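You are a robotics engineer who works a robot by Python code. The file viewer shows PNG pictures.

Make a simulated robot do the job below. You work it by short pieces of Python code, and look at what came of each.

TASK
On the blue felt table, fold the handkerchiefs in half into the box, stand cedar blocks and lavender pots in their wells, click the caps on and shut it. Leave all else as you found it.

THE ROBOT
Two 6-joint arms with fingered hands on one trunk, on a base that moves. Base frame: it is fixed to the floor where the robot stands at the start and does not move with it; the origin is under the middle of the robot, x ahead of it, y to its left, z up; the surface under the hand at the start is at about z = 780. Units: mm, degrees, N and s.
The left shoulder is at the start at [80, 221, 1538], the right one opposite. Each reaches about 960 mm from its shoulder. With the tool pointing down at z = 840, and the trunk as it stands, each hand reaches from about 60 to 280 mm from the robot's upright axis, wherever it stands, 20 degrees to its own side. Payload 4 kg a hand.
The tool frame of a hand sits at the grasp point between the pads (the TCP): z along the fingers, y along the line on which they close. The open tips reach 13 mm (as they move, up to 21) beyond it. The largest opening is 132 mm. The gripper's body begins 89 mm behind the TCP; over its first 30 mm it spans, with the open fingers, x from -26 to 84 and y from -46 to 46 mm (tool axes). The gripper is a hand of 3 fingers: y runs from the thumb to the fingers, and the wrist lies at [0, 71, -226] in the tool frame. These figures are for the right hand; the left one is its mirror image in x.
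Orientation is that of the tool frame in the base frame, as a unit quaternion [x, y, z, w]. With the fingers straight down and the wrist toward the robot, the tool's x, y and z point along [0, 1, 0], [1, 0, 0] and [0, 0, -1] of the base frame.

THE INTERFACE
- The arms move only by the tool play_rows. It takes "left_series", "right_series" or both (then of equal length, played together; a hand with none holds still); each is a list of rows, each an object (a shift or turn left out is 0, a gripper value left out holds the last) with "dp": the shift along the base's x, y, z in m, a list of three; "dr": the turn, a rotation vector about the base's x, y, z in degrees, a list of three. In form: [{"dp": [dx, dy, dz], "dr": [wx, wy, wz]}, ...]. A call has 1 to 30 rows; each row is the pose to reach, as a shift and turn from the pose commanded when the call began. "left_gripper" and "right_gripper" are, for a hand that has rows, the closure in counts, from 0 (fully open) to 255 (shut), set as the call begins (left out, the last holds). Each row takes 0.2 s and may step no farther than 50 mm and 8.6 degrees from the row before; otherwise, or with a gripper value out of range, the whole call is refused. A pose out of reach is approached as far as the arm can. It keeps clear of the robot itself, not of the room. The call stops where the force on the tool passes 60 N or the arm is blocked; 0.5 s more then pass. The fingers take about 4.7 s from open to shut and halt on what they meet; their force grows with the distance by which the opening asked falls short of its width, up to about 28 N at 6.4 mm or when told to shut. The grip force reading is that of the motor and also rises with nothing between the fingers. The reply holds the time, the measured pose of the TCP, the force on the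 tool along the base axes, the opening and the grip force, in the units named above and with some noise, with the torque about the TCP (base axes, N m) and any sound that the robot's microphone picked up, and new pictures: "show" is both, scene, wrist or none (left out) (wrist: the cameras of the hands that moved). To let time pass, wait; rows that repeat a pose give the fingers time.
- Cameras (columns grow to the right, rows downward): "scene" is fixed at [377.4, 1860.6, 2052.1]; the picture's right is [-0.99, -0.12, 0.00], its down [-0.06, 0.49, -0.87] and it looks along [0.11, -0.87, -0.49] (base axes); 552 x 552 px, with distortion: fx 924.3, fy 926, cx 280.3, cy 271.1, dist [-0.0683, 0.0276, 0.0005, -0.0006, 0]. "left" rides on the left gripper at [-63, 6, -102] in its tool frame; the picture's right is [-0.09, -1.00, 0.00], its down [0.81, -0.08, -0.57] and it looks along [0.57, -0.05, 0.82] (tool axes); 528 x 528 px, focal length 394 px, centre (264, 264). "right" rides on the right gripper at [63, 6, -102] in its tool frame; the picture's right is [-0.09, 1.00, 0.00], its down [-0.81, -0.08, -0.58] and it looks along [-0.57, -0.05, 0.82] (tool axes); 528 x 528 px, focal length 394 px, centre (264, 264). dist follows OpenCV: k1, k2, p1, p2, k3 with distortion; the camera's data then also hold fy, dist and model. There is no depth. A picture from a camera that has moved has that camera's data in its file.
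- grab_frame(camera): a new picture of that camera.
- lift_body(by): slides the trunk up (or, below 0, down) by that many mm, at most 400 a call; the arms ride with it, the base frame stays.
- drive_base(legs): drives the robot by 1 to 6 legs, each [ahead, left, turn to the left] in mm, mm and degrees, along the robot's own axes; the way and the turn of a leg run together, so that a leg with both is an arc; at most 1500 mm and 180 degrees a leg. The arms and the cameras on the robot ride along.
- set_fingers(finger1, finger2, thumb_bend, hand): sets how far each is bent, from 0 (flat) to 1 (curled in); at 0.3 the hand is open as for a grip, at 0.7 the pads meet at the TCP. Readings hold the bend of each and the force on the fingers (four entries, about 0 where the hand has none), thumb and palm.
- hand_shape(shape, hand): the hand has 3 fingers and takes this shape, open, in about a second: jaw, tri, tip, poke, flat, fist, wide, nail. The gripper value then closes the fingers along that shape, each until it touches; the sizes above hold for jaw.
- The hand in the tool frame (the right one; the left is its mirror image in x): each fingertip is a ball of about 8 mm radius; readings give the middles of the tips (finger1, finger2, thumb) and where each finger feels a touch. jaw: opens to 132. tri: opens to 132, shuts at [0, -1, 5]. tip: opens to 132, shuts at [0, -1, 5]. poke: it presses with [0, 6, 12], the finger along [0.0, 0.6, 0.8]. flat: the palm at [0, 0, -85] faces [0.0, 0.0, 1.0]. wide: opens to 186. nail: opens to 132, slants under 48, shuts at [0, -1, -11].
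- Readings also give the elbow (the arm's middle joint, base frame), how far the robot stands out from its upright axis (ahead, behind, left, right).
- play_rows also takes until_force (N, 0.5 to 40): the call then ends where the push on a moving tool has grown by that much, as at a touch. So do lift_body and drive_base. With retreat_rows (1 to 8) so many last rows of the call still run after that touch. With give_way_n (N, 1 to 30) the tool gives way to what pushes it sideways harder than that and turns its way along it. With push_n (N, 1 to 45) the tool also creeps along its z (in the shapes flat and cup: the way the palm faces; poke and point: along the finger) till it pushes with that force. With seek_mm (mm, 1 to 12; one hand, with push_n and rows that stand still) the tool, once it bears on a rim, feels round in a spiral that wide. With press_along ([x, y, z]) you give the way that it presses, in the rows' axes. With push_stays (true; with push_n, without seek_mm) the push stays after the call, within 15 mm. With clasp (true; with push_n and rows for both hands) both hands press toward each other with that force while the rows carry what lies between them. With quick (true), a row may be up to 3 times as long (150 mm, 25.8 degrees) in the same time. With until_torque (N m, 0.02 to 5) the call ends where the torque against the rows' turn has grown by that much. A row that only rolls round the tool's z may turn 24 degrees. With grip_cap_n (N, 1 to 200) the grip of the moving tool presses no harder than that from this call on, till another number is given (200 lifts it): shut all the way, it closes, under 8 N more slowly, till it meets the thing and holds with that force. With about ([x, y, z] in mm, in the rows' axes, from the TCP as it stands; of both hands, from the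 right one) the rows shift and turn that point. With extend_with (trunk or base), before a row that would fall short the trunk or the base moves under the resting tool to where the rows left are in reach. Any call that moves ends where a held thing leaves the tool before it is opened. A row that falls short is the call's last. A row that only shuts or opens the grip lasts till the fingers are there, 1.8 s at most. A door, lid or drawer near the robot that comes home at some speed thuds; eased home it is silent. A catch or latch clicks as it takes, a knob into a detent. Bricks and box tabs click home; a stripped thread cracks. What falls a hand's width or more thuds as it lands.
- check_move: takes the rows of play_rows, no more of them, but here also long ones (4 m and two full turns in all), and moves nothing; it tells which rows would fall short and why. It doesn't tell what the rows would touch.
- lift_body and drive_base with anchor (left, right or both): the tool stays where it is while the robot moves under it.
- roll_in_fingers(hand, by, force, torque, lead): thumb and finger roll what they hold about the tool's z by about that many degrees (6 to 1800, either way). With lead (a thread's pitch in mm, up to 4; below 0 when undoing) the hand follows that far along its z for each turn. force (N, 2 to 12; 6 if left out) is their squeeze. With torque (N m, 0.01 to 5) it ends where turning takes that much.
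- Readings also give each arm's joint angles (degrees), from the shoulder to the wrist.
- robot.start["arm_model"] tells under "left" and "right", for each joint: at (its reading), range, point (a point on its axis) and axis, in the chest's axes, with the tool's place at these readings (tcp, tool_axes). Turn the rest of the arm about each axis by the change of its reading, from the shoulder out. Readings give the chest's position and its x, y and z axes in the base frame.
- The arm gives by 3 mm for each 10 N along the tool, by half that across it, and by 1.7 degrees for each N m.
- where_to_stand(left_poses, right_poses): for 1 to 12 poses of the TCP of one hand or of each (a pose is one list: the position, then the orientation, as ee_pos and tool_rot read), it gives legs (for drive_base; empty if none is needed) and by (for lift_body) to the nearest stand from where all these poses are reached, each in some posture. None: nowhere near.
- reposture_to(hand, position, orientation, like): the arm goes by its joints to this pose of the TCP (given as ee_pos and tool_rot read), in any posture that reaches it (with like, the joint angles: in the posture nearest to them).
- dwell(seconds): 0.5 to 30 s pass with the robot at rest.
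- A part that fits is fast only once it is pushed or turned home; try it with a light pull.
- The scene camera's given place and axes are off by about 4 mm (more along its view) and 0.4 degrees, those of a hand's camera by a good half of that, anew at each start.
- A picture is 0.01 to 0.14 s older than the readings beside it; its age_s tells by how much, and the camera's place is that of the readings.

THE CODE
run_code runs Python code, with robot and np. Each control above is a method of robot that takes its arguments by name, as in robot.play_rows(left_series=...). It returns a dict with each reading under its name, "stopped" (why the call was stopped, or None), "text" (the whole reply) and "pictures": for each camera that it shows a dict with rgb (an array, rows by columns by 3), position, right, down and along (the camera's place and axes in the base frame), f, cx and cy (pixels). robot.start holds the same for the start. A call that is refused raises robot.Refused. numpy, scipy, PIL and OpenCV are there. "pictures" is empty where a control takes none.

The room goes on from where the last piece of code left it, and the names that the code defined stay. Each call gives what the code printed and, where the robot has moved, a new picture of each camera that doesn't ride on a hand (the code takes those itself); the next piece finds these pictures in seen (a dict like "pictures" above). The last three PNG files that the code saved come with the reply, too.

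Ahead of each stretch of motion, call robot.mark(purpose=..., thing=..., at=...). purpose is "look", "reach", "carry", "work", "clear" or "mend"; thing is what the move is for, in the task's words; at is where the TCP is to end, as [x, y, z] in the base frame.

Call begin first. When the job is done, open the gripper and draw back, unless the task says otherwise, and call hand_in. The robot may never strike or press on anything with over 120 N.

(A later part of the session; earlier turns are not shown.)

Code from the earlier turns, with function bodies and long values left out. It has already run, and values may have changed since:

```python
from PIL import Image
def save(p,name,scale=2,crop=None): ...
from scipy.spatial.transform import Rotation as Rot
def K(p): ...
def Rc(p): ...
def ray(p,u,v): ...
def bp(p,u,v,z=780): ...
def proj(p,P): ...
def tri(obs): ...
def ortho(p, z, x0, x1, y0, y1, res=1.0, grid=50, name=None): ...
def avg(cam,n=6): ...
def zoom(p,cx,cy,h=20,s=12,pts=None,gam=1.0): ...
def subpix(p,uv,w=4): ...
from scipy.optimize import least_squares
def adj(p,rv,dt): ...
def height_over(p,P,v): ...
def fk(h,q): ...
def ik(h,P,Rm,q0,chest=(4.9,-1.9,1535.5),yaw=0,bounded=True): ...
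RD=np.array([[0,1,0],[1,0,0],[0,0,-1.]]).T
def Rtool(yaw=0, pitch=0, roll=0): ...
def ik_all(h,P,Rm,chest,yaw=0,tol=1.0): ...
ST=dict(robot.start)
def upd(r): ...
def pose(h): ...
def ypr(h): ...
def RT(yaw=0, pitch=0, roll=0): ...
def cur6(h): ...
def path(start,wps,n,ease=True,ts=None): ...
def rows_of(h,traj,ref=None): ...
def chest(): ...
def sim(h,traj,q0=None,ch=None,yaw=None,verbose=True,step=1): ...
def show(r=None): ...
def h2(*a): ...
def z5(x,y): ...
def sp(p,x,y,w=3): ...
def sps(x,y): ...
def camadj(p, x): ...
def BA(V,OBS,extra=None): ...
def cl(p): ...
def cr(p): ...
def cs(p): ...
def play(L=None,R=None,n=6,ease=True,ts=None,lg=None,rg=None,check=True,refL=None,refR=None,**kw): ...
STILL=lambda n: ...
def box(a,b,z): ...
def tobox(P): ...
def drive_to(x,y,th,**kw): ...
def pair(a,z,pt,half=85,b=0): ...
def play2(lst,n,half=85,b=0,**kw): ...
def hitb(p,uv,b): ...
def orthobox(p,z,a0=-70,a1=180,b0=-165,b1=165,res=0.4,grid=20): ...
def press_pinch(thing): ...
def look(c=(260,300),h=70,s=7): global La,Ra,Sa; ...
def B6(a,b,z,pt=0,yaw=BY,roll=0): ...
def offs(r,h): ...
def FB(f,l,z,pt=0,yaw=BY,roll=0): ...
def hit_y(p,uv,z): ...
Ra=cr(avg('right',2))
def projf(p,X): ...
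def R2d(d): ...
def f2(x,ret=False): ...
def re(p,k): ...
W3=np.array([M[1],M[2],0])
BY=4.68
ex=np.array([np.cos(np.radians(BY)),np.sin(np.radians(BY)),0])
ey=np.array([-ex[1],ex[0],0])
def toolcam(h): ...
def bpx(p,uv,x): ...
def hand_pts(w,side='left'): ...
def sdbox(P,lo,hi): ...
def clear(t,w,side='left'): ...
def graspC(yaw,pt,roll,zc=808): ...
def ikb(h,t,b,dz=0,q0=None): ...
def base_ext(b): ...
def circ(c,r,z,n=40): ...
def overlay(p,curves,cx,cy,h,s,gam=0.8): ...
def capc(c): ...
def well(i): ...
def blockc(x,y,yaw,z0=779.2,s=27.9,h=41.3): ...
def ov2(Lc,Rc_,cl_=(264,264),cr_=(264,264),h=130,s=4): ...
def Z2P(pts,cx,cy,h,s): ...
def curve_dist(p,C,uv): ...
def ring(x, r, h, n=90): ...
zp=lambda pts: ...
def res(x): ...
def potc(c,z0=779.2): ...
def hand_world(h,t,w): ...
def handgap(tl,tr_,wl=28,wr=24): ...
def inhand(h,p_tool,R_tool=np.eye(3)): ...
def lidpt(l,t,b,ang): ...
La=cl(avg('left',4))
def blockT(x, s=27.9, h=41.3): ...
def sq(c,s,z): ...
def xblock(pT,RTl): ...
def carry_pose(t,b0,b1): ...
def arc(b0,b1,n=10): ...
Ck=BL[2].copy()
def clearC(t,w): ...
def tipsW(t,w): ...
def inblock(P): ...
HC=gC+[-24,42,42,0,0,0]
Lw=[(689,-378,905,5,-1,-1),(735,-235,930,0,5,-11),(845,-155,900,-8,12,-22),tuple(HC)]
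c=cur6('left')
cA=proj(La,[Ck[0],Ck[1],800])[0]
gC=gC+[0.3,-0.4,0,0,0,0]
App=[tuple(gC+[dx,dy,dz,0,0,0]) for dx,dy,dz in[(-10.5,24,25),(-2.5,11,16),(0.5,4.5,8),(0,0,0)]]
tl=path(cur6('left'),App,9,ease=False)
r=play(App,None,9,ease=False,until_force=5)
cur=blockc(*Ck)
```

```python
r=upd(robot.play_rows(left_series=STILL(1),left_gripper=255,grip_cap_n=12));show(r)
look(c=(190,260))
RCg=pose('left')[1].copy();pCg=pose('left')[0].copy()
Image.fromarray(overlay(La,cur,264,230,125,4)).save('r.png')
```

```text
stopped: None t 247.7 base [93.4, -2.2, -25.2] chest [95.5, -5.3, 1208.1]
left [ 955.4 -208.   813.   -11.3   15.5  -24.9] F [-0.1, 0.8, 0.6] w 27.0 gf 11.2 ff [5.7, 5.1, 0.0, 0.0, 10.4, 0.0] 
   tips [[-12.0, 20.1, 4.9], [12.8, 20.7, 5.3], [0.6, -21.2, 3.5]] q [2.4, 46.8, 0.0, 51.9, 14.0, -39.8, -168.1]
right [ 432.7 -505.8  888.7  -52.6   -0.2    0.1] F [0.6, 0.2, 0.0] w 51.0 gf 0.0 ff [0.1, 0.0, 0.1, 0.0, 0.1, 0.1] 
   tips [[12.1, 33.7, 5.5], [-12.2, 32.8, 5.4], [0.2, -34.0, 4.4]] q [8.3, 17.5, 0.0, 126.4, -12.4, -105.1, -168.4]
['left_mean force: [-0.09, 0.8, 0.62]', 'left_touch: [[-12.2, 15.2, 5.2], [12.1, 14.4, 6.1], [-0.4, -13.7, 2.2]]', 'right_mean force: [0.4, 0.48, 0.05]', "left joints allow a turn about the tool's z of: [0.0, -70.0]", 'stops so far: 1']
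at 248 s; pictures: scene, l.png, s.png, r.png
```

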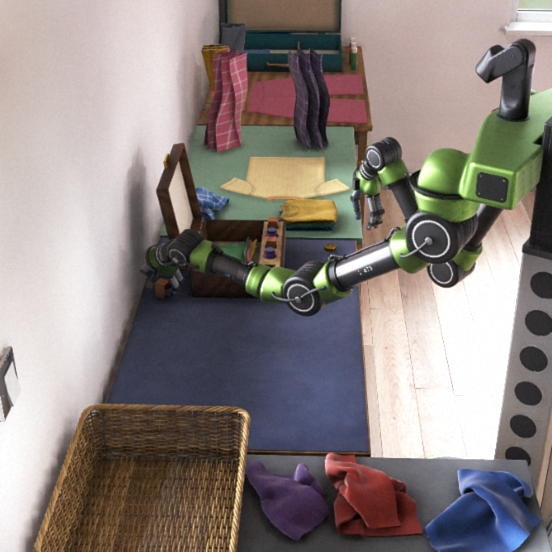

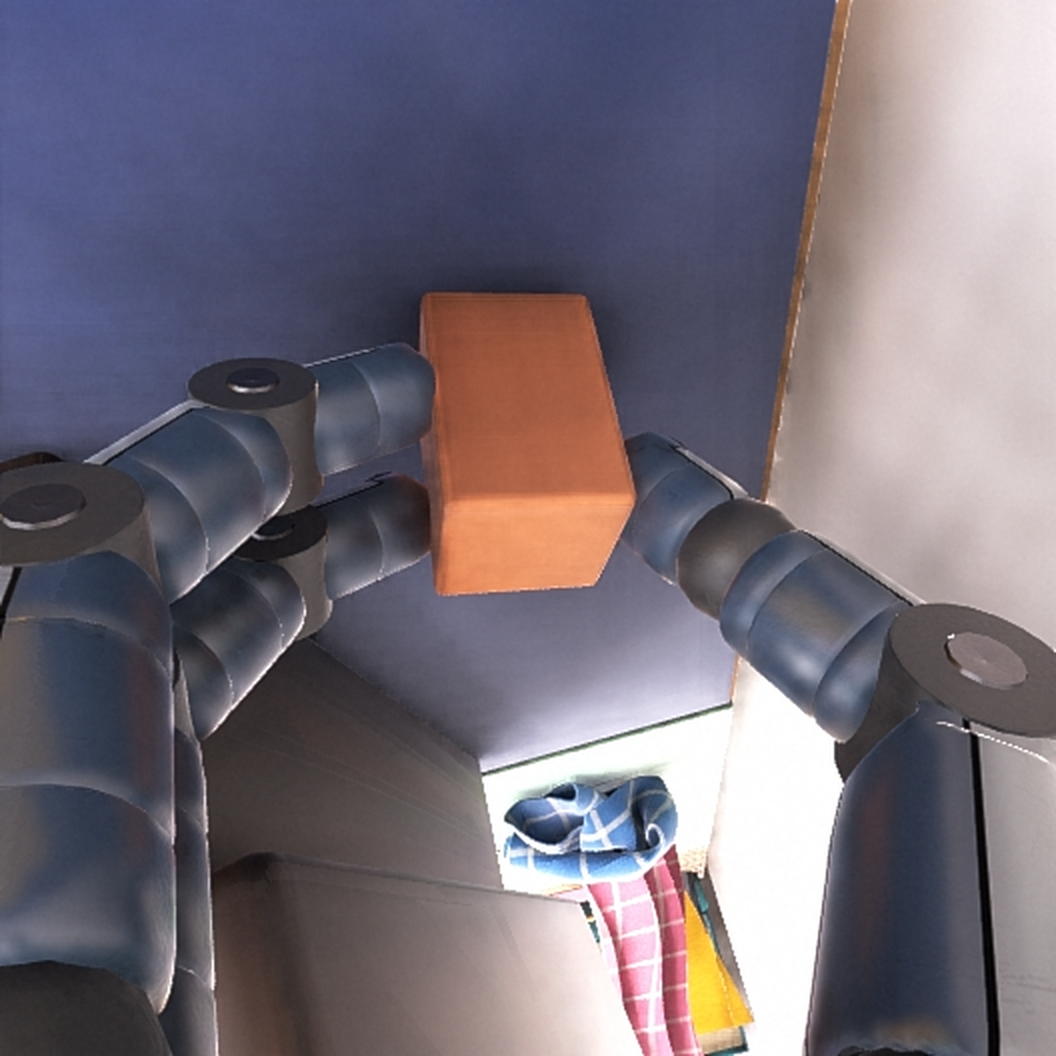

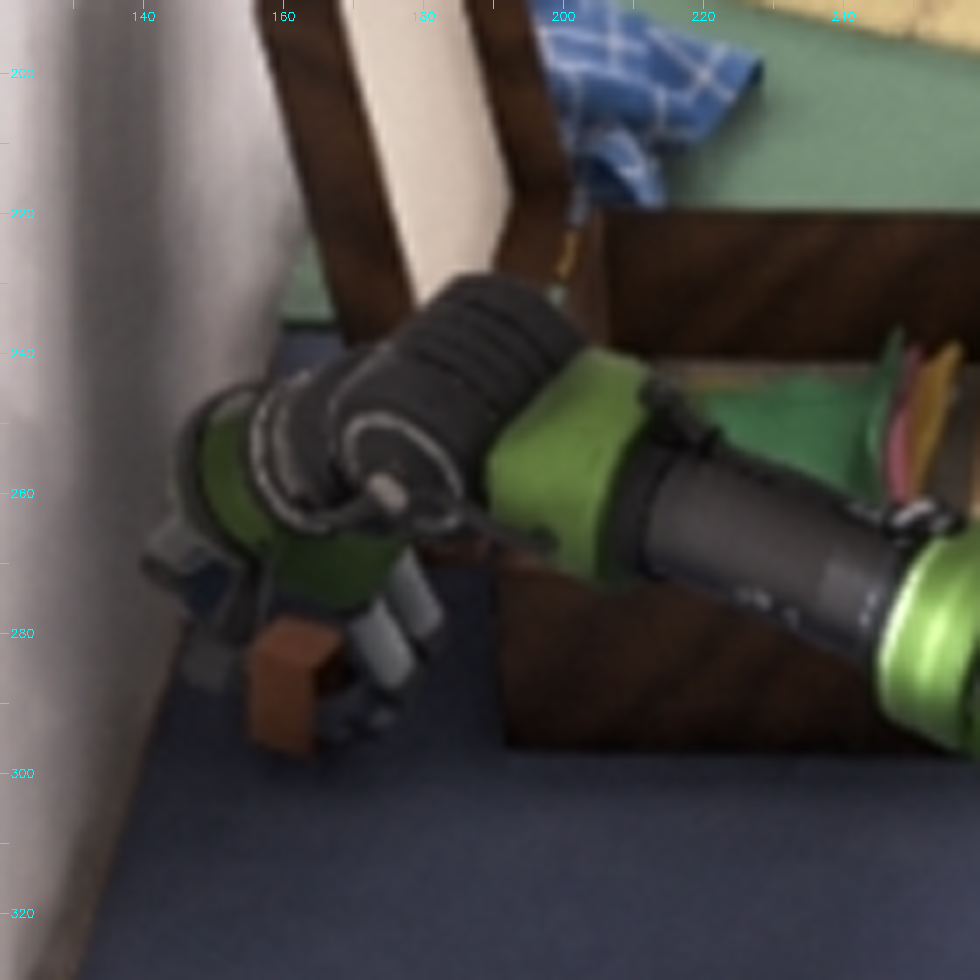

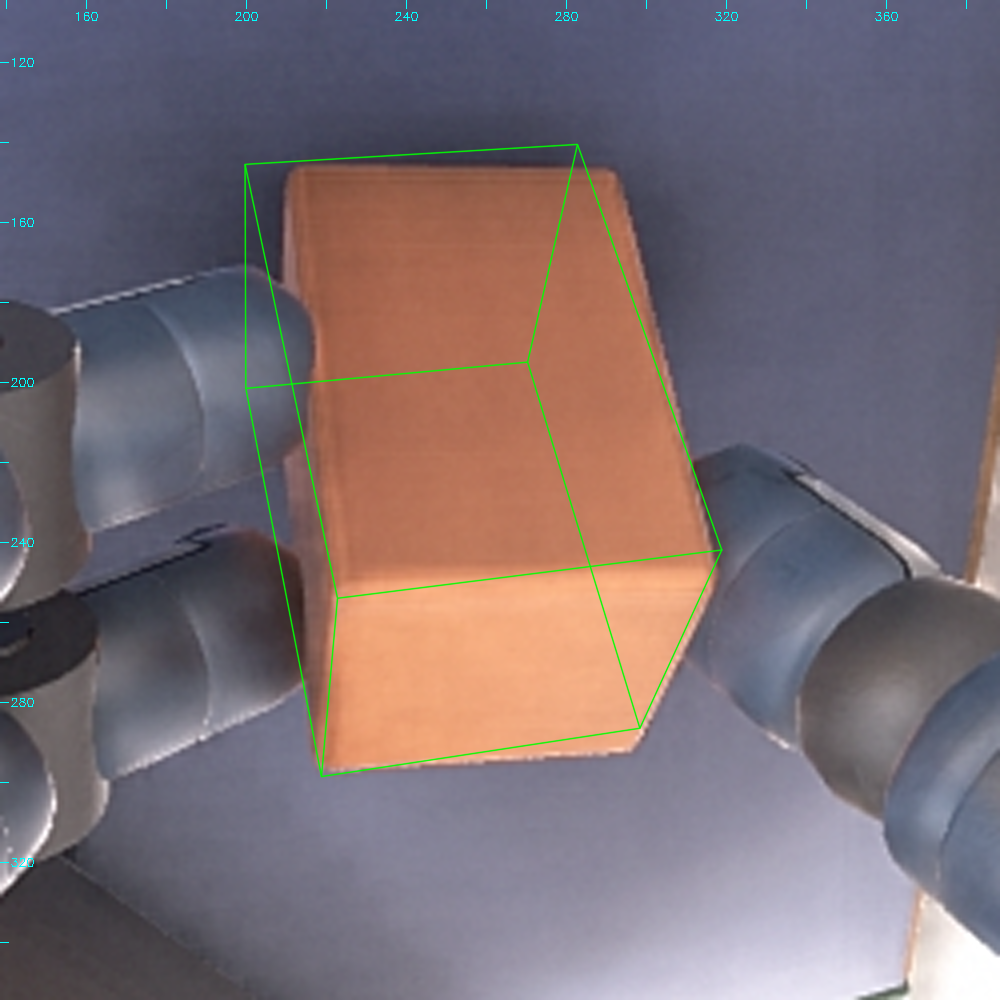

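```python
def edgesT(x,s=27.3,z0=0.3,z1=41.0):
    R=Rot.from_rotvec(np.radians(x[3:6])).as_matrix();h=s/2
    # near = +y side (camera side), right = +x side (thumb)
    V=lambda sx,sy,z:(R@np.array([sx*h,sy*h,z])+x[:3])
    return dict(bn=[V(-1,1,z0),V(1,1,z0)],nr=[V(1,1,z0),V(1,1,z1)],tn=[V(-1,1,z1),V(1,1,z1)],tr=[V(1,1,z1),V(1,-1,z1)],tf=[V(-1,-1,z1),V(1,-1,z1)],fl=[V(-1,-1,z0),V(-1,-1,z1)],nl=[V(-1,1,z0),V(-1,1,z1)],bl=[V(-1,1,z0),V(-1,-1,z0)],tl=[V(-1,1,z1),V(-1,-1,z1)])
def fitblock(p,picks,x0,zargs,wz=0.5):
    def res(x):
        E=edgesT(x);return np.r_[np.concatenate([curve_dist(p,np.array(E[k]),Z2P(v,*zargs)) for k,v in picks.items()]),(x[2]-x0[2])*wz]
    s=least_squares(res,x0);print('fit',s.x.round(2),np.abs(s.fun).mean().round(2));return s.x
picks=dict(bn=[(310,167),(450,167),(600,170)],nr=[(622,200),(665,365),(712,555)],tn=[(345,586),(520,580),(700,573)],tr=[(712,592),(675,672),(640,742)],tf=[(335,769),(480,760),(625,752)],fl=[(288,480),(318,750)],nl=[(303,200),(322,450),(333,570)],bl=[(284,200),(284,260)])
xc=fitblock(La,picks,np.r_[Ck[:2],780,0,0,-14.4],(264,230,125,4))
Image.fromarray(overlay(La,[np.array(v) for v in edgesT(xc).values()],264,230,125,4)).save('r.png')
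pT=RCg.T@(xc[:3]-pCg);RTl=RCg.T@Rot.from_rotvec(np.radians(xc[3:])).as_matrix()
def six(P,R):
    a=Rot.from_matrix(R@(Rot.from_euler('z',180,degrees=True).as_matrix()@RD).T).as_euler('ZYX',degrees=True);return np.r_[P,a[0],-a[1],a[2]]
def place6(c,z,pT,RTl,yaw=BY):
    R=Rot.from_euler('z',yaw,degrees=True).as_matrix()@RTl.T;return six(np.r_[c[:2],z]-R@pT,R)
W5=well(2)
for z in(868,850,848,846,844):
    t=place6(W5,z,pT,RTl);print(z,t.round(1),clear(t,27),ikb('left',t,ST['robot x, y, heading'],-88))
```

```text
fit [ 958.5 -211.8  780.5   -1.6   -5.   -15.3] 0.43
868 [ 675.6 -259.8  900.8    8.3   10.4  -23.6] {'wall': np.float64(292.6), 'box': np.float64(20.7), 'lid': np.float64(171.4), 'table': np.float64(99.4)} ([-25, 24, 110, -29, -85, -126], np.float64(0.0))
850 [ 675.6 -259.8  882.8    8.3   10.4  -23.6] {'wall': np.float64(292.6), 'box': np.float64(2.7), 'lid': np.float64(168.3), 'table': np.float64(81.4)} ([-25, 22, 109, -29, -83, -125], np.float64(0.0))
848 [ 675.6 -259.8  880.8    8.3   10.4  -23.6] {'wall': np.float64(292.6), 'box': np.float64(0.7), 'lid': np.float64(167.9), 'table': np.float64(79.4)} ([-25, 22, 108, -29, -83, -125], np.float64(0.0))
846 [ 675.6 -259.8  878.8    8.3   10.4  -23.6] {'wall': np.float64(292.6), 'box': np.float64(-1.3), 'lid': np.float64(167.6), 'table': np.float64(77.4)} ([-25, 22, 108, -29, -83, -124], np.float64(0.0))
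844 [ 675.6 -259.8  876.8    8.3   10.4  -23.6] {'wall': np.float64(292.6), 'box': np.float64(-3.3), 'lid': np.float64(167.2), 'table': np.float64(75.4)} ([-25, 22, 108, -29, -82, -124], np.float64(0.0))
at 248 s; pictures: r.png
```

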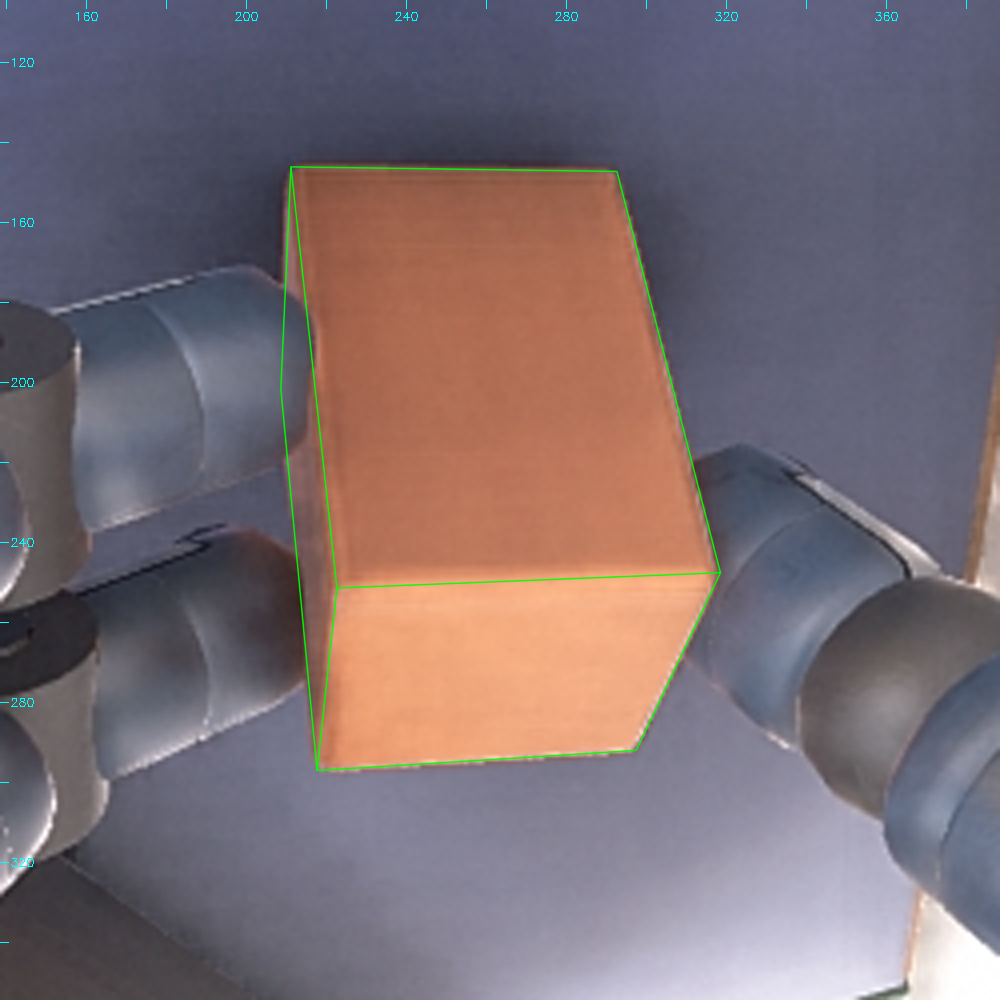

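```python
c=cur6('left');h5=place6(W5,867,pT,RTl)
Lw=[tuple(c+[-4,10,13,0,0,0]),tuple(c+[-32,44,44,0,0,0]),(830,-150,895,-4,13,-24.5),(722,-188,910,4,11,-24),tuple(h5)]
ts=[0,1.5,4,8,12,15.5]
tl=path(c,Lw,16,ts=ts);sim('left',tl,step=2)
def blockclear(t):
    R=RT(*t[3:]);x=np.r_[t[:3]+R@pT,np.degrees(Rot.from_matrix(R@RTl).as_rotvec())];P=np.vstack(blockT(x))
    d=P[:,:2]-W3[:2];B=np.c_[d@ex[:2]-29.5,d@ey[:2],P[:,2]];return round(sdbox(B,[-66,-158,770],[177,158,858]).min())
print([float(min(clear(t,27).values())) for t in tl],[blockclear(t) for t in tl],np.linalg.norm(np.diff(tl[:,:3],axis=0),axis=1).round())
robot.mark(purpose='carry',thing='cedar block',at=[float(x) for x in h5[:3]])
r=play(Lw,None,16,ts=ts);show(r);print(ST['left_elbow'])
look()
xb0=xblock(pT,RTl);print(xb0,W5)
cur=[np.array(v) for v in edgesT(xb0).values()]+[sq(W5,30,853.4),sq(W5,33.2,855)]
Image.fromarray(overlay(La,cur,264,200,125,4,gam=1.0)).save('l.png')
```

```text
left
[[ 954 -205  818  -11   15  -25    2   47   52   14  -40 -168    0]
 [ 946 -188  835  -11   15  -25    3   45   60   14  -45 -168    0]
 [ 919 -162  860  -11   15  -25    5   39   74   13  -54 -166    0]
 [ 867 -152  884   -7   14  -25    3   33   90    6  -64 -158    0]
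 [ 804 -153  900   -2   12  -24   -2   27  104   -2  -74 -149    0]
 [ 739 -178  909    3   11  -24  -10   23  113  -13  -82 -141    0]
 [ 702 -208  909    6   11  -24  -17   22  115  -21  -85 -134    0]
 [ 681 -244  903    8   10  -24  -22   23  112  -27  -86 -129    0]]
[7.5, 8.5, 11.3, 16.3, 25.8, 32.9, 40.3, 50.8, 53.5, 51.0, 46.4, 41.7, 34.7, 26.6, 23.1, 19.7] [57, 54, 50, 44, 40, 37, 35, 41, 42, 37, 30, 22, 18, 16, 12, 9] [ 9. 16. 23. 22. 26. 32. 32. 33. 37. 34. 26. 23. 22. 20. 17.]
stopped: None t 251.5 base [93.4, -2.2, -25.2] chest [94.5, -5.5, 1208.1]
left [ 675.3 -259.8  900.6    7.8   10.   -23.7] F [0.9, 0.0, 0.3] w 26.7 gf 11.8 ff [5.2, 5.3, 0.0, 0.1, 10.5, 0.0] 
   tips [[-12.0, 20.1, 4.9], [12.2, 20.6, 5.2], [0.6, -21.2, 3.5]] q [-23.8, 23.6, 0.0, 111.1, -27.8, -85.9, -126.9]
right [ 432.5 -506.2  888.5  -52.6   -0.2    0.1] F [0.3, 0.4, 0.1] w 51.0 gf 0.0 ff [0.1, 0.0, 0.0, 0.1, 0.0, 0.1] 
   tips [[12.1, 33.7, 5.5], [-12.2, 32.8, 5.4], [0.2, -34.0, 4.4]] q [8.3, 17.5, 0.0, 126.3, -12.4, -105.0, -168.4]
['left_touch: [[-11.9, 14.8, 6.8], [10.8, 14.5, 6.5], [-0.3, -14.9, 1.5]]', "left joints allow a turn about the tool's z of: [40.0, -50.0]", 'stops so far: 1']
[380.0, 22.0, 880.0]
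[ 676.3 -262.1  867.8   -0.1    0.4    4.2] [ 676.9 -262.     0. ]
at 252 s; pictures: scene, r.png, s.png, l.png
```

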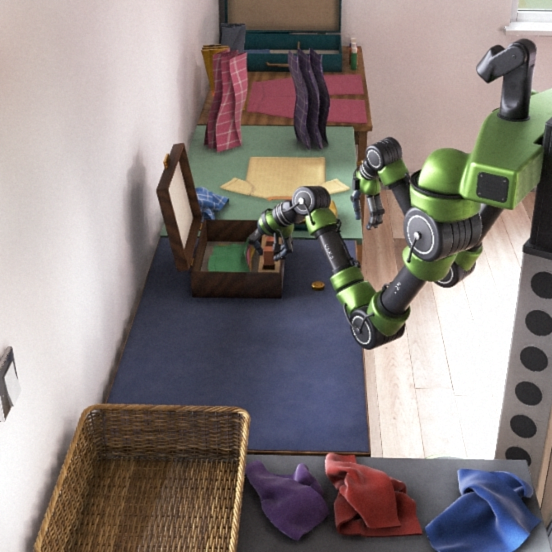

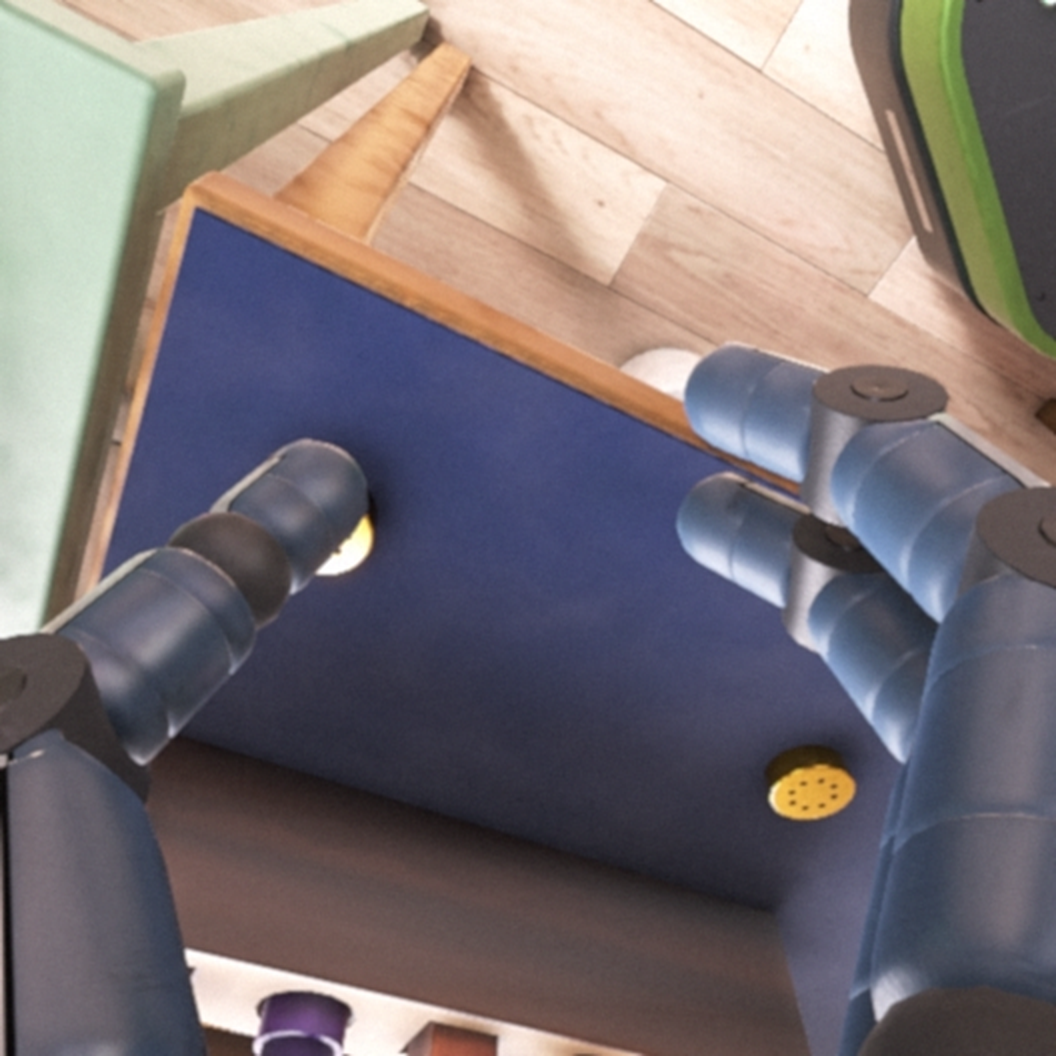

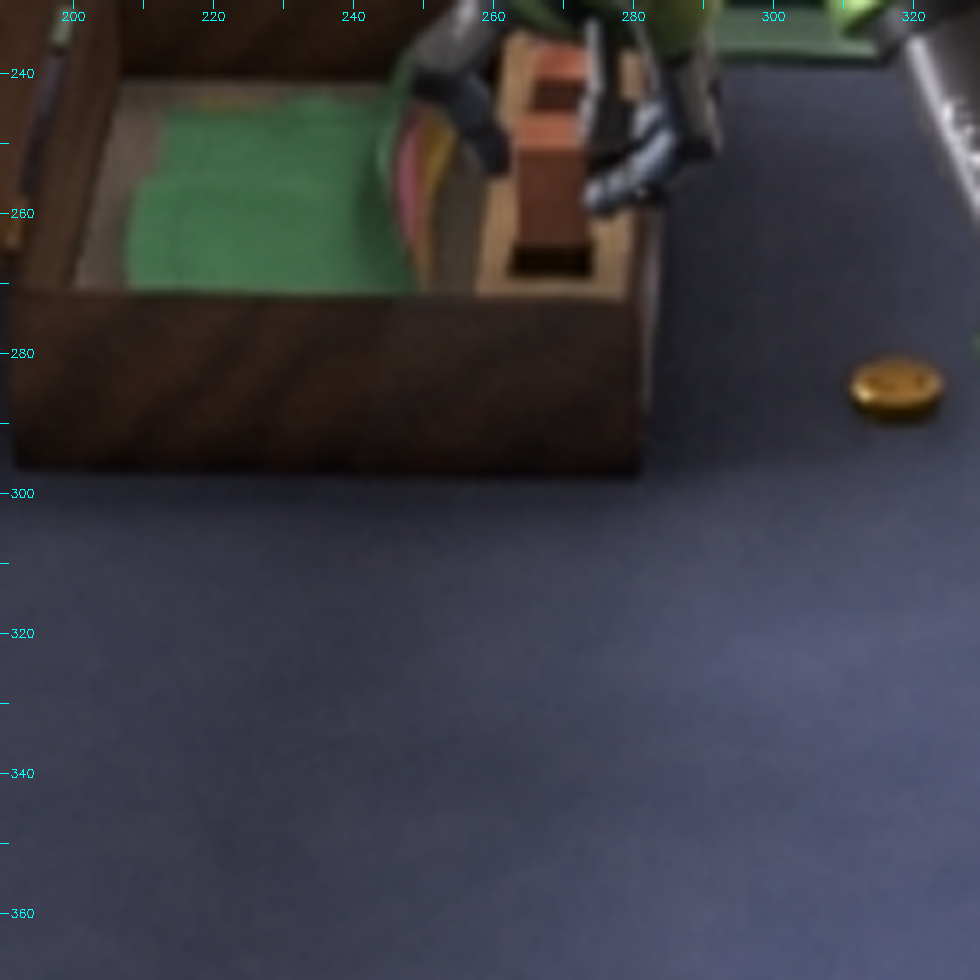

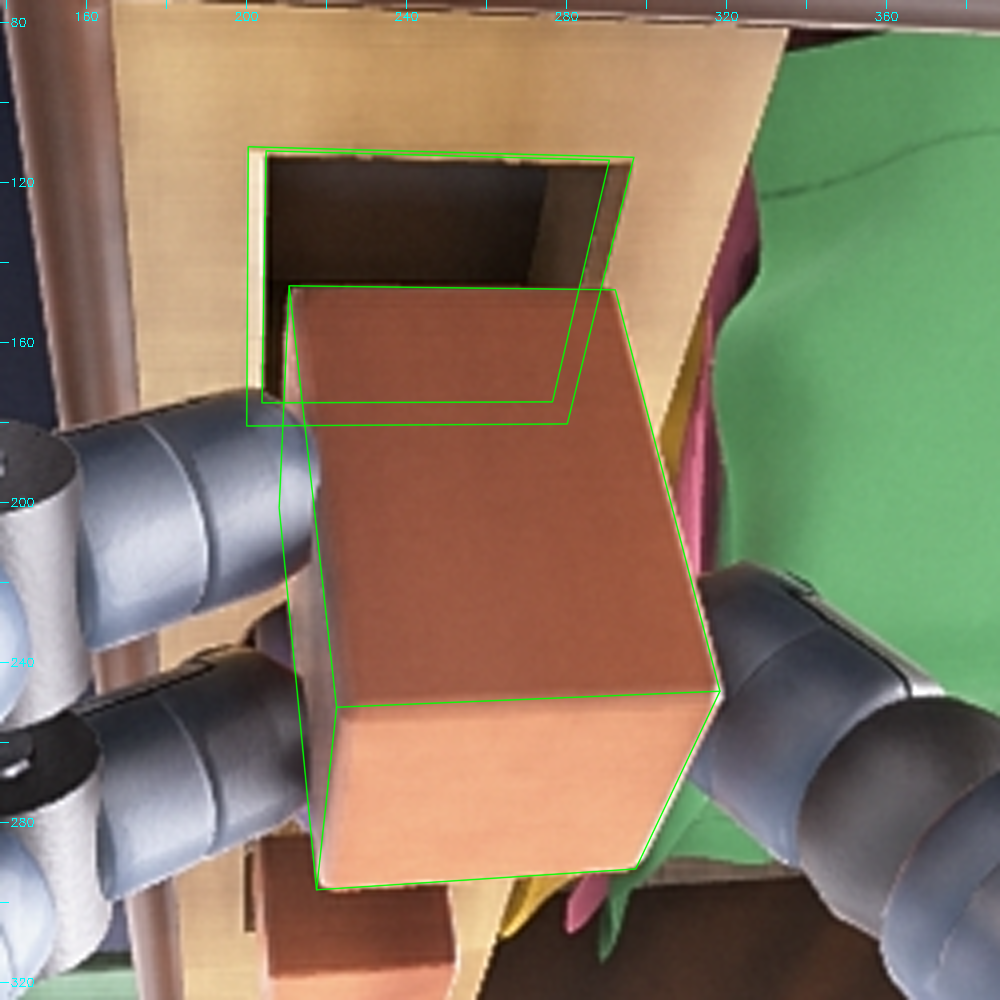

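```python
Wt=W5+[0,-0.3,0]
t1=place6(Wt,860,pT,RTl);t2=place6(Wt,846,pT,RTl);print(t2)
robot.mark(purpose='carry',thing='cedar block',at=[float(x) for x in t2[:3]])
r=play([tuple(t1),tuple(t2)],None,5,ease=False,ts=[0,1.5,5],until_force=3.5);show(r)
look()
xb0=xblock(pT,RTl);print(xb0,W5)
cur=[np.array(v) for v in edgesT(xb0).values()]+[sq(W5,33.2,855)]
Image.fromarray(overlay(La,cur,264,200,125,4,gam=1.0)).save('l.png')
```

```text
[ 675.6 -260.1  878.8    8.3   10.4  -23.6]
stopped: None t 253.0 base [93.4, -2.3, -25.2] chest [94.5, -5.5, 1208.1]
left [ 675.4 -260.8  879.1    8.3   10.5  -23.7] F [0.3, 0.8, 2.1] w 26.7 gf 12.4 ff [6.5, 5.3, 0.0, 0.0, 10.6, 0.1] 
   tips [[-12.0, 20.1, 4.9], [12.2, 20.6, 5.2], [0.6, -21.2, 3.5]] q [-24.2, 21.6, 0.0, 109.7, -28.9, -82.9, -124.9]
right [ 432.5 -506.2  888.5  -52.6   -0.2    0.1] F [0.4, 0.6, -0.1] w 51.0 gf 0.0 ff [0.0, 0.0, 0.1, 0.1, 0.0, 0.0] 
   tips [[12.1, 33.7, 5.5], [-12.2, 32.8, 5.4], [0.2, -34.0, 4.4]] q [8.3, 17.5, 0.0, 126.3, -12.4, -105.0, -168.4]
['left_touch: [[-13.3, 15.6, 7.4], [11.4, 15.1, 5.4], [0.7, -15.3, 2.0]]', "left joints allow a turn about the tool's z of: [40.0, -50.0]", 'stops so far: 1']
[ 676.7 -263.1  846.3   -0.1   -0.1    4.6] [ 676.9 -262.     0. ]
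at 253 s; pictures: scene, r.png, s.png, l.png
```

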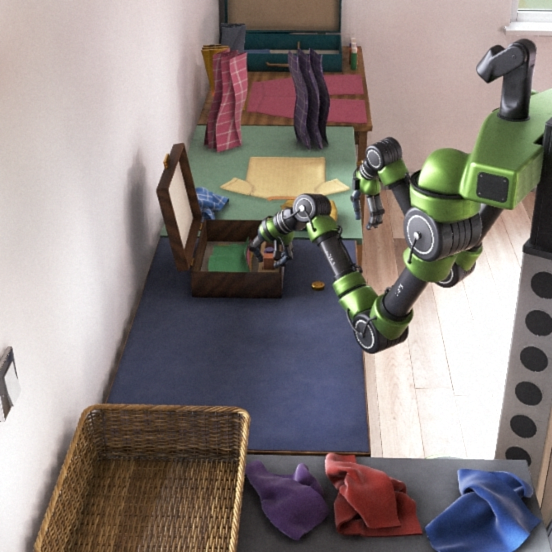

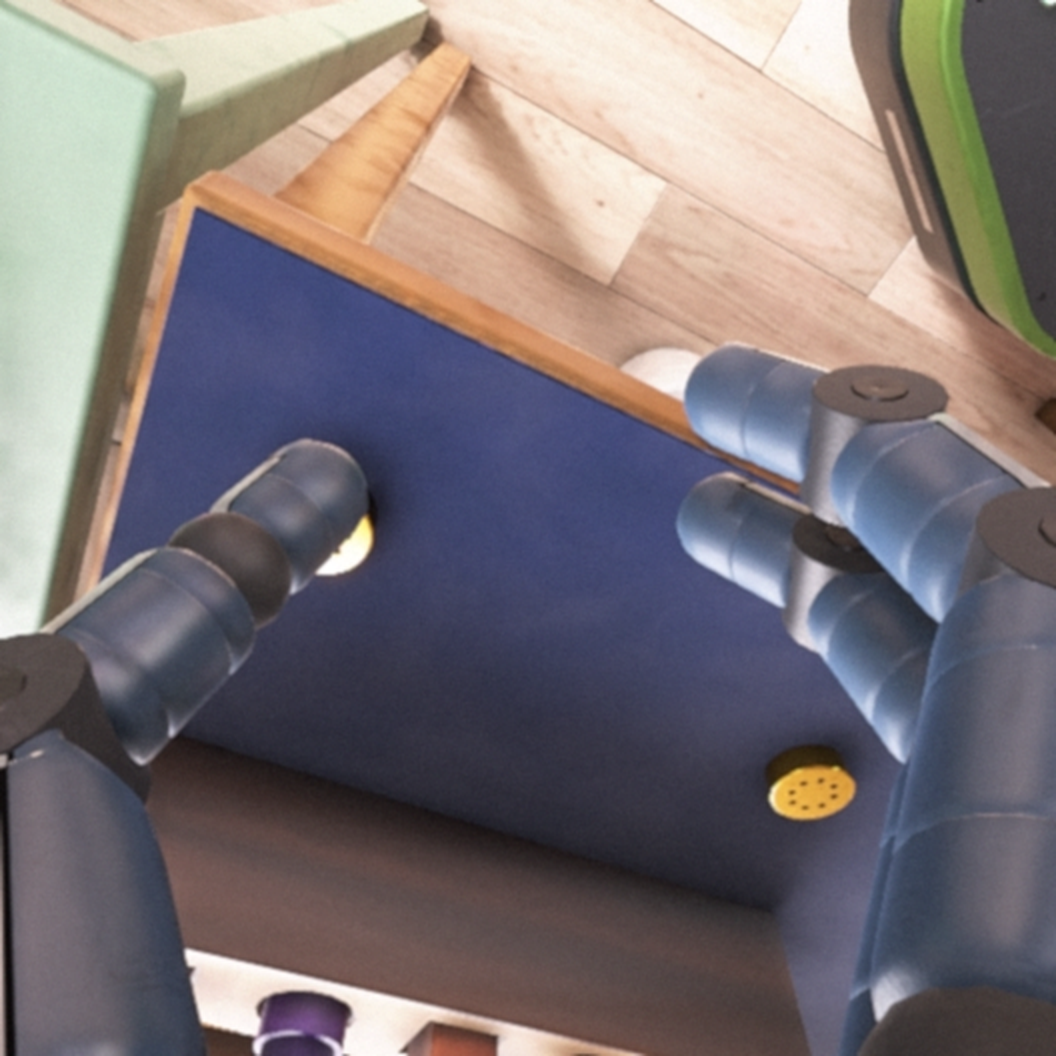

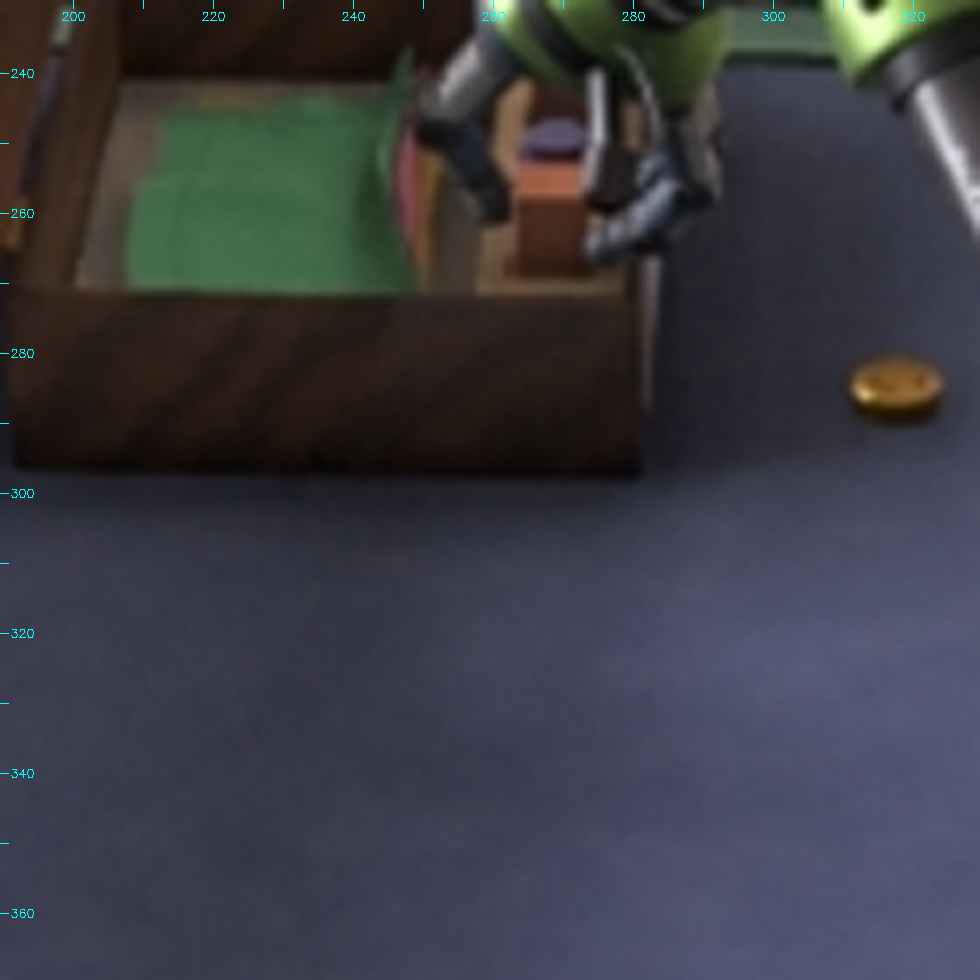

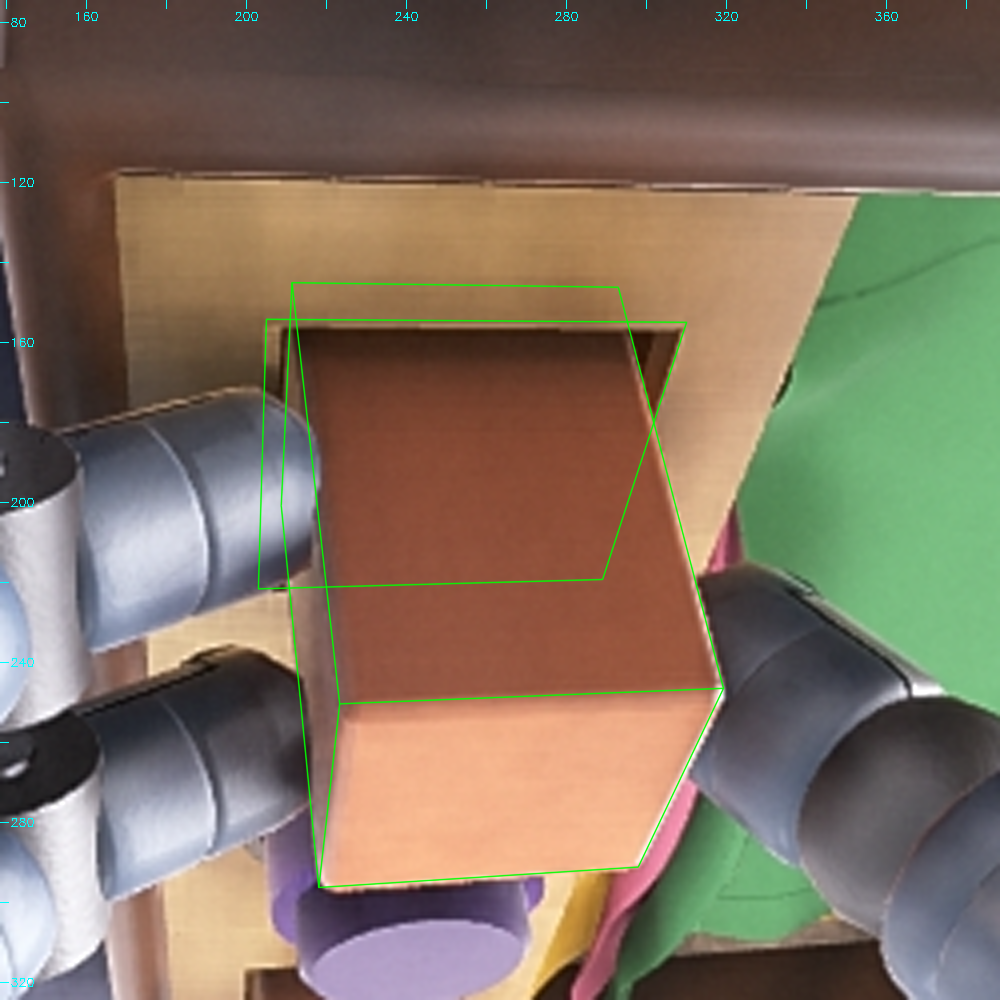

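```python
robot.mark(purpose='clear',thing='cedar block',at=[675.,-260.,882.])
c=cur6('left')
r=play([tuple(c+[0,0.3,2,0,0,0]),tuple(c+[0,0.3,3,0,0,0])],None,2,ease=False,ts=[0,1,2],lg=176);show(r)
look()
cur=blockc(W5[0],W5[1],BY,835)+[sq(W5,33.2,855)]
Image.fromarray(overlay(La,cur,264,200,125,4,gam=1.0)).save('l.png')
```

```text
stopped: None t 254.1 base [93.4, -2.2, -25.2] chest [94.5, -5.5, 1208.1]
left [ 675.7 -259.8  881.3    8.3   10.5  -23.7] F [0.3, 0.9, 0.5] w 39.7 gf 0.0 ff [0.3, 0.0, 0.1, 0.1, 0.0, 0.1] 
   tips [[-12.2, 27.0, 5.0], [12.0, 27.9, 4.8], [0.8, -28.9, 3.7]] q [-24.1, 21.7, 0.0, 110.0, -28.8, -83.2, -125.1]
right [ 432.5 -506.2  888.5  -52.6   -0.2    0.1] F [0.3, 0.3, -0.1] w 51.0 gf 0.0 ff [0.1, 0.0, 0.1, 0.0, 0.0, 0.0] 
   tips [[12.1, 33.7, 5.5], [-12.2, 32.8, 5.4], [0.2, -34.0, 4.4]] q [8.3, 17.5, 0.0, 126.3, -12.4, -105.0, -168.4]
['left_touch: [[-16.2, 29.6, 13.0], -, -]', "left joints allow a turn about the tool's z of: [40.0, -50.0]", 'stops so far: 1']
at 254 s; pictures: scene, r.png, s.png, l.png
```

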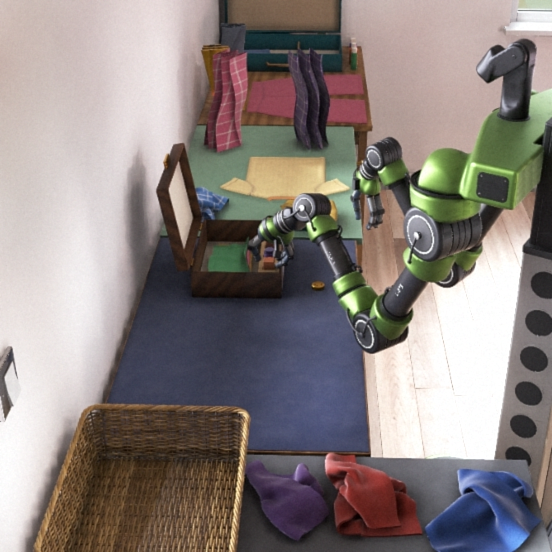

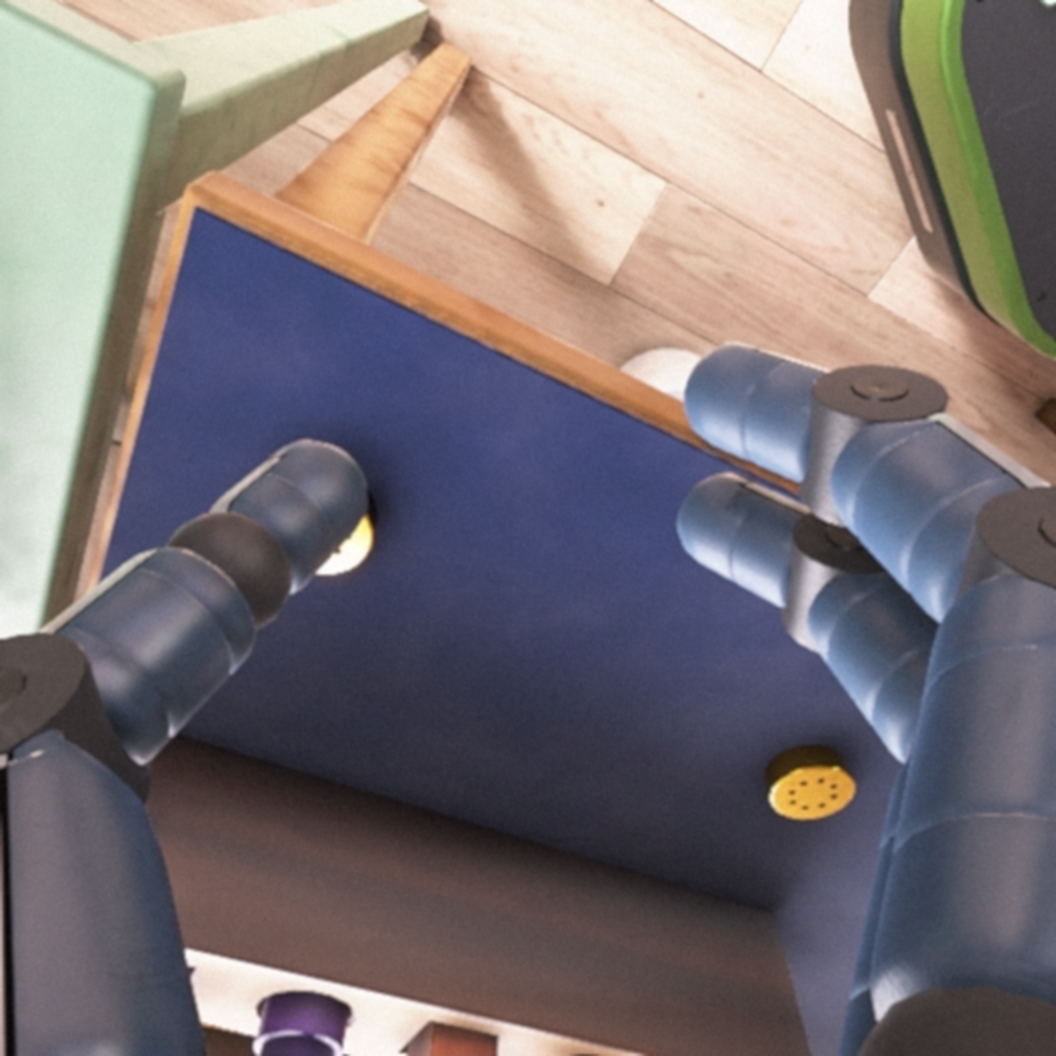

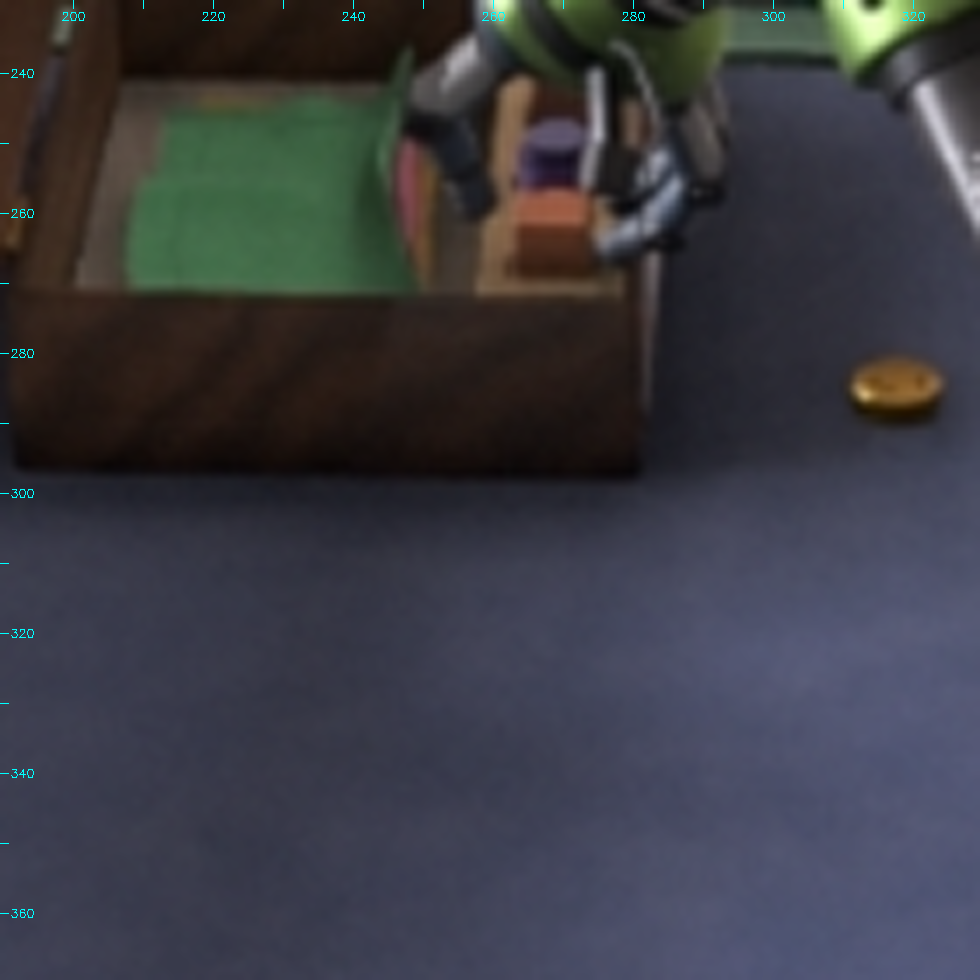

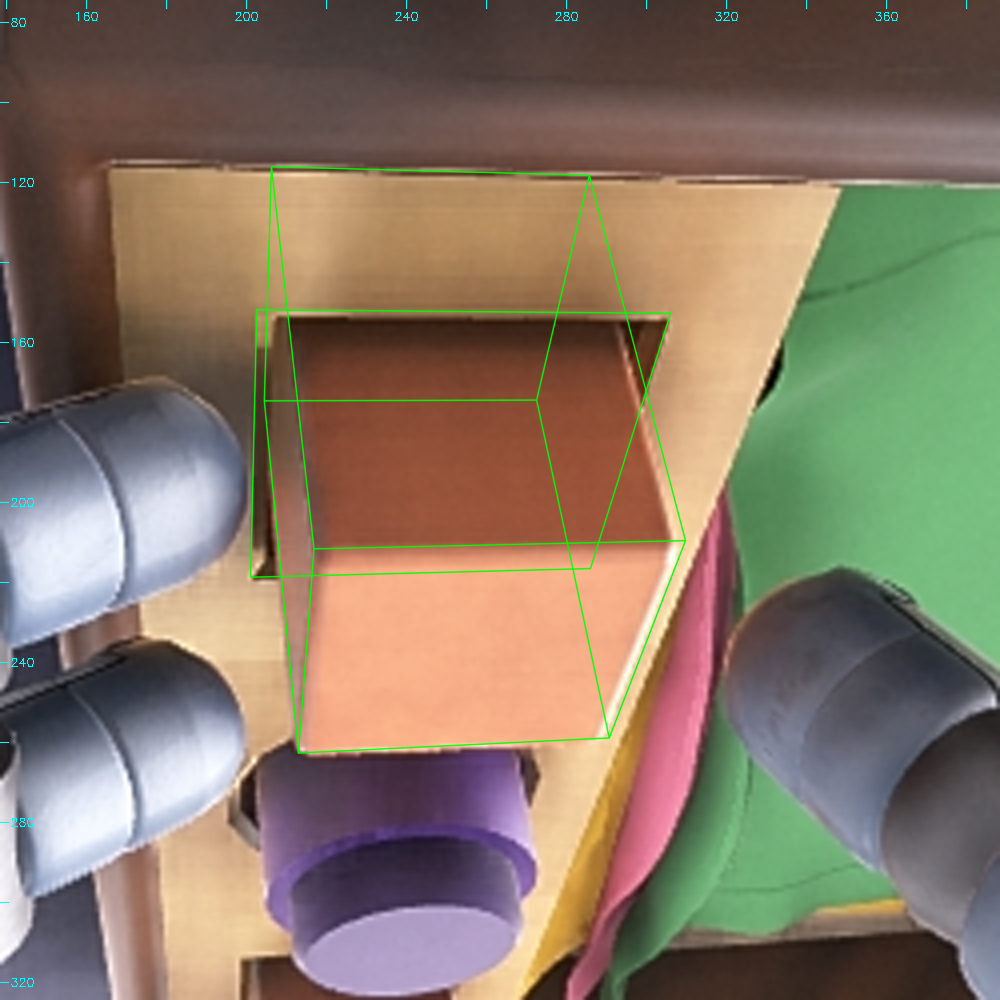

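```python
K1=np.array([530.7,-519.7]);K2=np.array([546.9,-294.7])
Lw=[(673,-254,905,8.3,10.5,-23.7),(680,-165,925,8,8,-22)]
Rw=[(490,-513,865,-50,0,0),(K1[0]+1,K1[1]-1,828,-48,0,0)]
sim('left',path(cur6('left'),Lw,7),step=2);sim('right',path(cur6('right'),Rw,7),step=2)
robot.mark(purpose='reach',thing='cap',at=[float(K1[0]+1),float(K1[1]-1),828.])
r=play(Lw,Rw,7);show(r)
look()
def capc(c,r=17.5,z0=779.2,h=11.1): return [circ(c,r,z0),circ(c,r,z0+h)]
cP=proj(Ra,[K1[0],K1[1],786])[0]
Image.fromarray(overlay(Ra,capc(K1),*cP,62,8,gam=1.0)).save('r.png')
```

```text
left
[[ 674 -258  895    8   10  -24  -24   23  110  -29  -85 -126    0]
 [ 673 -242  913    8   10  -24  -23   24  114  -28  -88 -129    0]
 [ 675 -205  923    8    9  -23  -19   22  118  -24  -91 -133    0]
 [ 680 -165  925    8    8  -22  -14   21  122  -21  -94 -137    0]]
right
[[ 445 -507  885  -52    0    0    8   19  123  -12 -104 -168    0]
 [ 479 -511  871  -51    0    0    6   21  117  -12  -99 -167    0]
 [ 511 -516  849  -49    0    0    5   22  110  -12  -94 -166    0]
 [ 532 -521  828  -48    0    0    4   23  104  -12  -89 -165    0]]
stopped: None t 256.3 base [93.4, -2.3, -25.2] chest [94.8, -5.4, 1208.1]
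left [ 680.1 -165.4  925.2    8.2    8.4  -21.9] F [0.1, 0.1, 1.2] w 41.3 gf 0.0 ff [0.1, 0.0, 0.0, 0.0, 0.1, 0.0] 
   tips [[-11.8, 27.0, 4.8], [12.0, 27.9, 4.8], [0.8, -28.9, 3.7]] q [-14.4, 20.6, 0.0, 123.1, -21.0, -94.1, -136.6]
right [ 531.9 -520.7  827.8  -48.1   -0.     0.3] F [-0.1, 0.5, 0.1] w 51.0 gf 0.0 ff [0.1, 0.1, 0.1, 0.0, 0.0, 0.1] 
   tips [[12.1, 33.7, 5.5], [-12.2, 32.8, 5.4], [0.2, -34.0, 4.4]] q [3.8, 22.4, 0.0, 105.4, -11.9, -89.1, -164.9]
["left joints allow a turn about the tool's z of: [40.0, -30.0]", "right joints allow a turn about the tool's z of: [60.0, 0.0]", 'stops so far: 1']
at 256 s; pictures: scene, l.png, s.png, r.png
```

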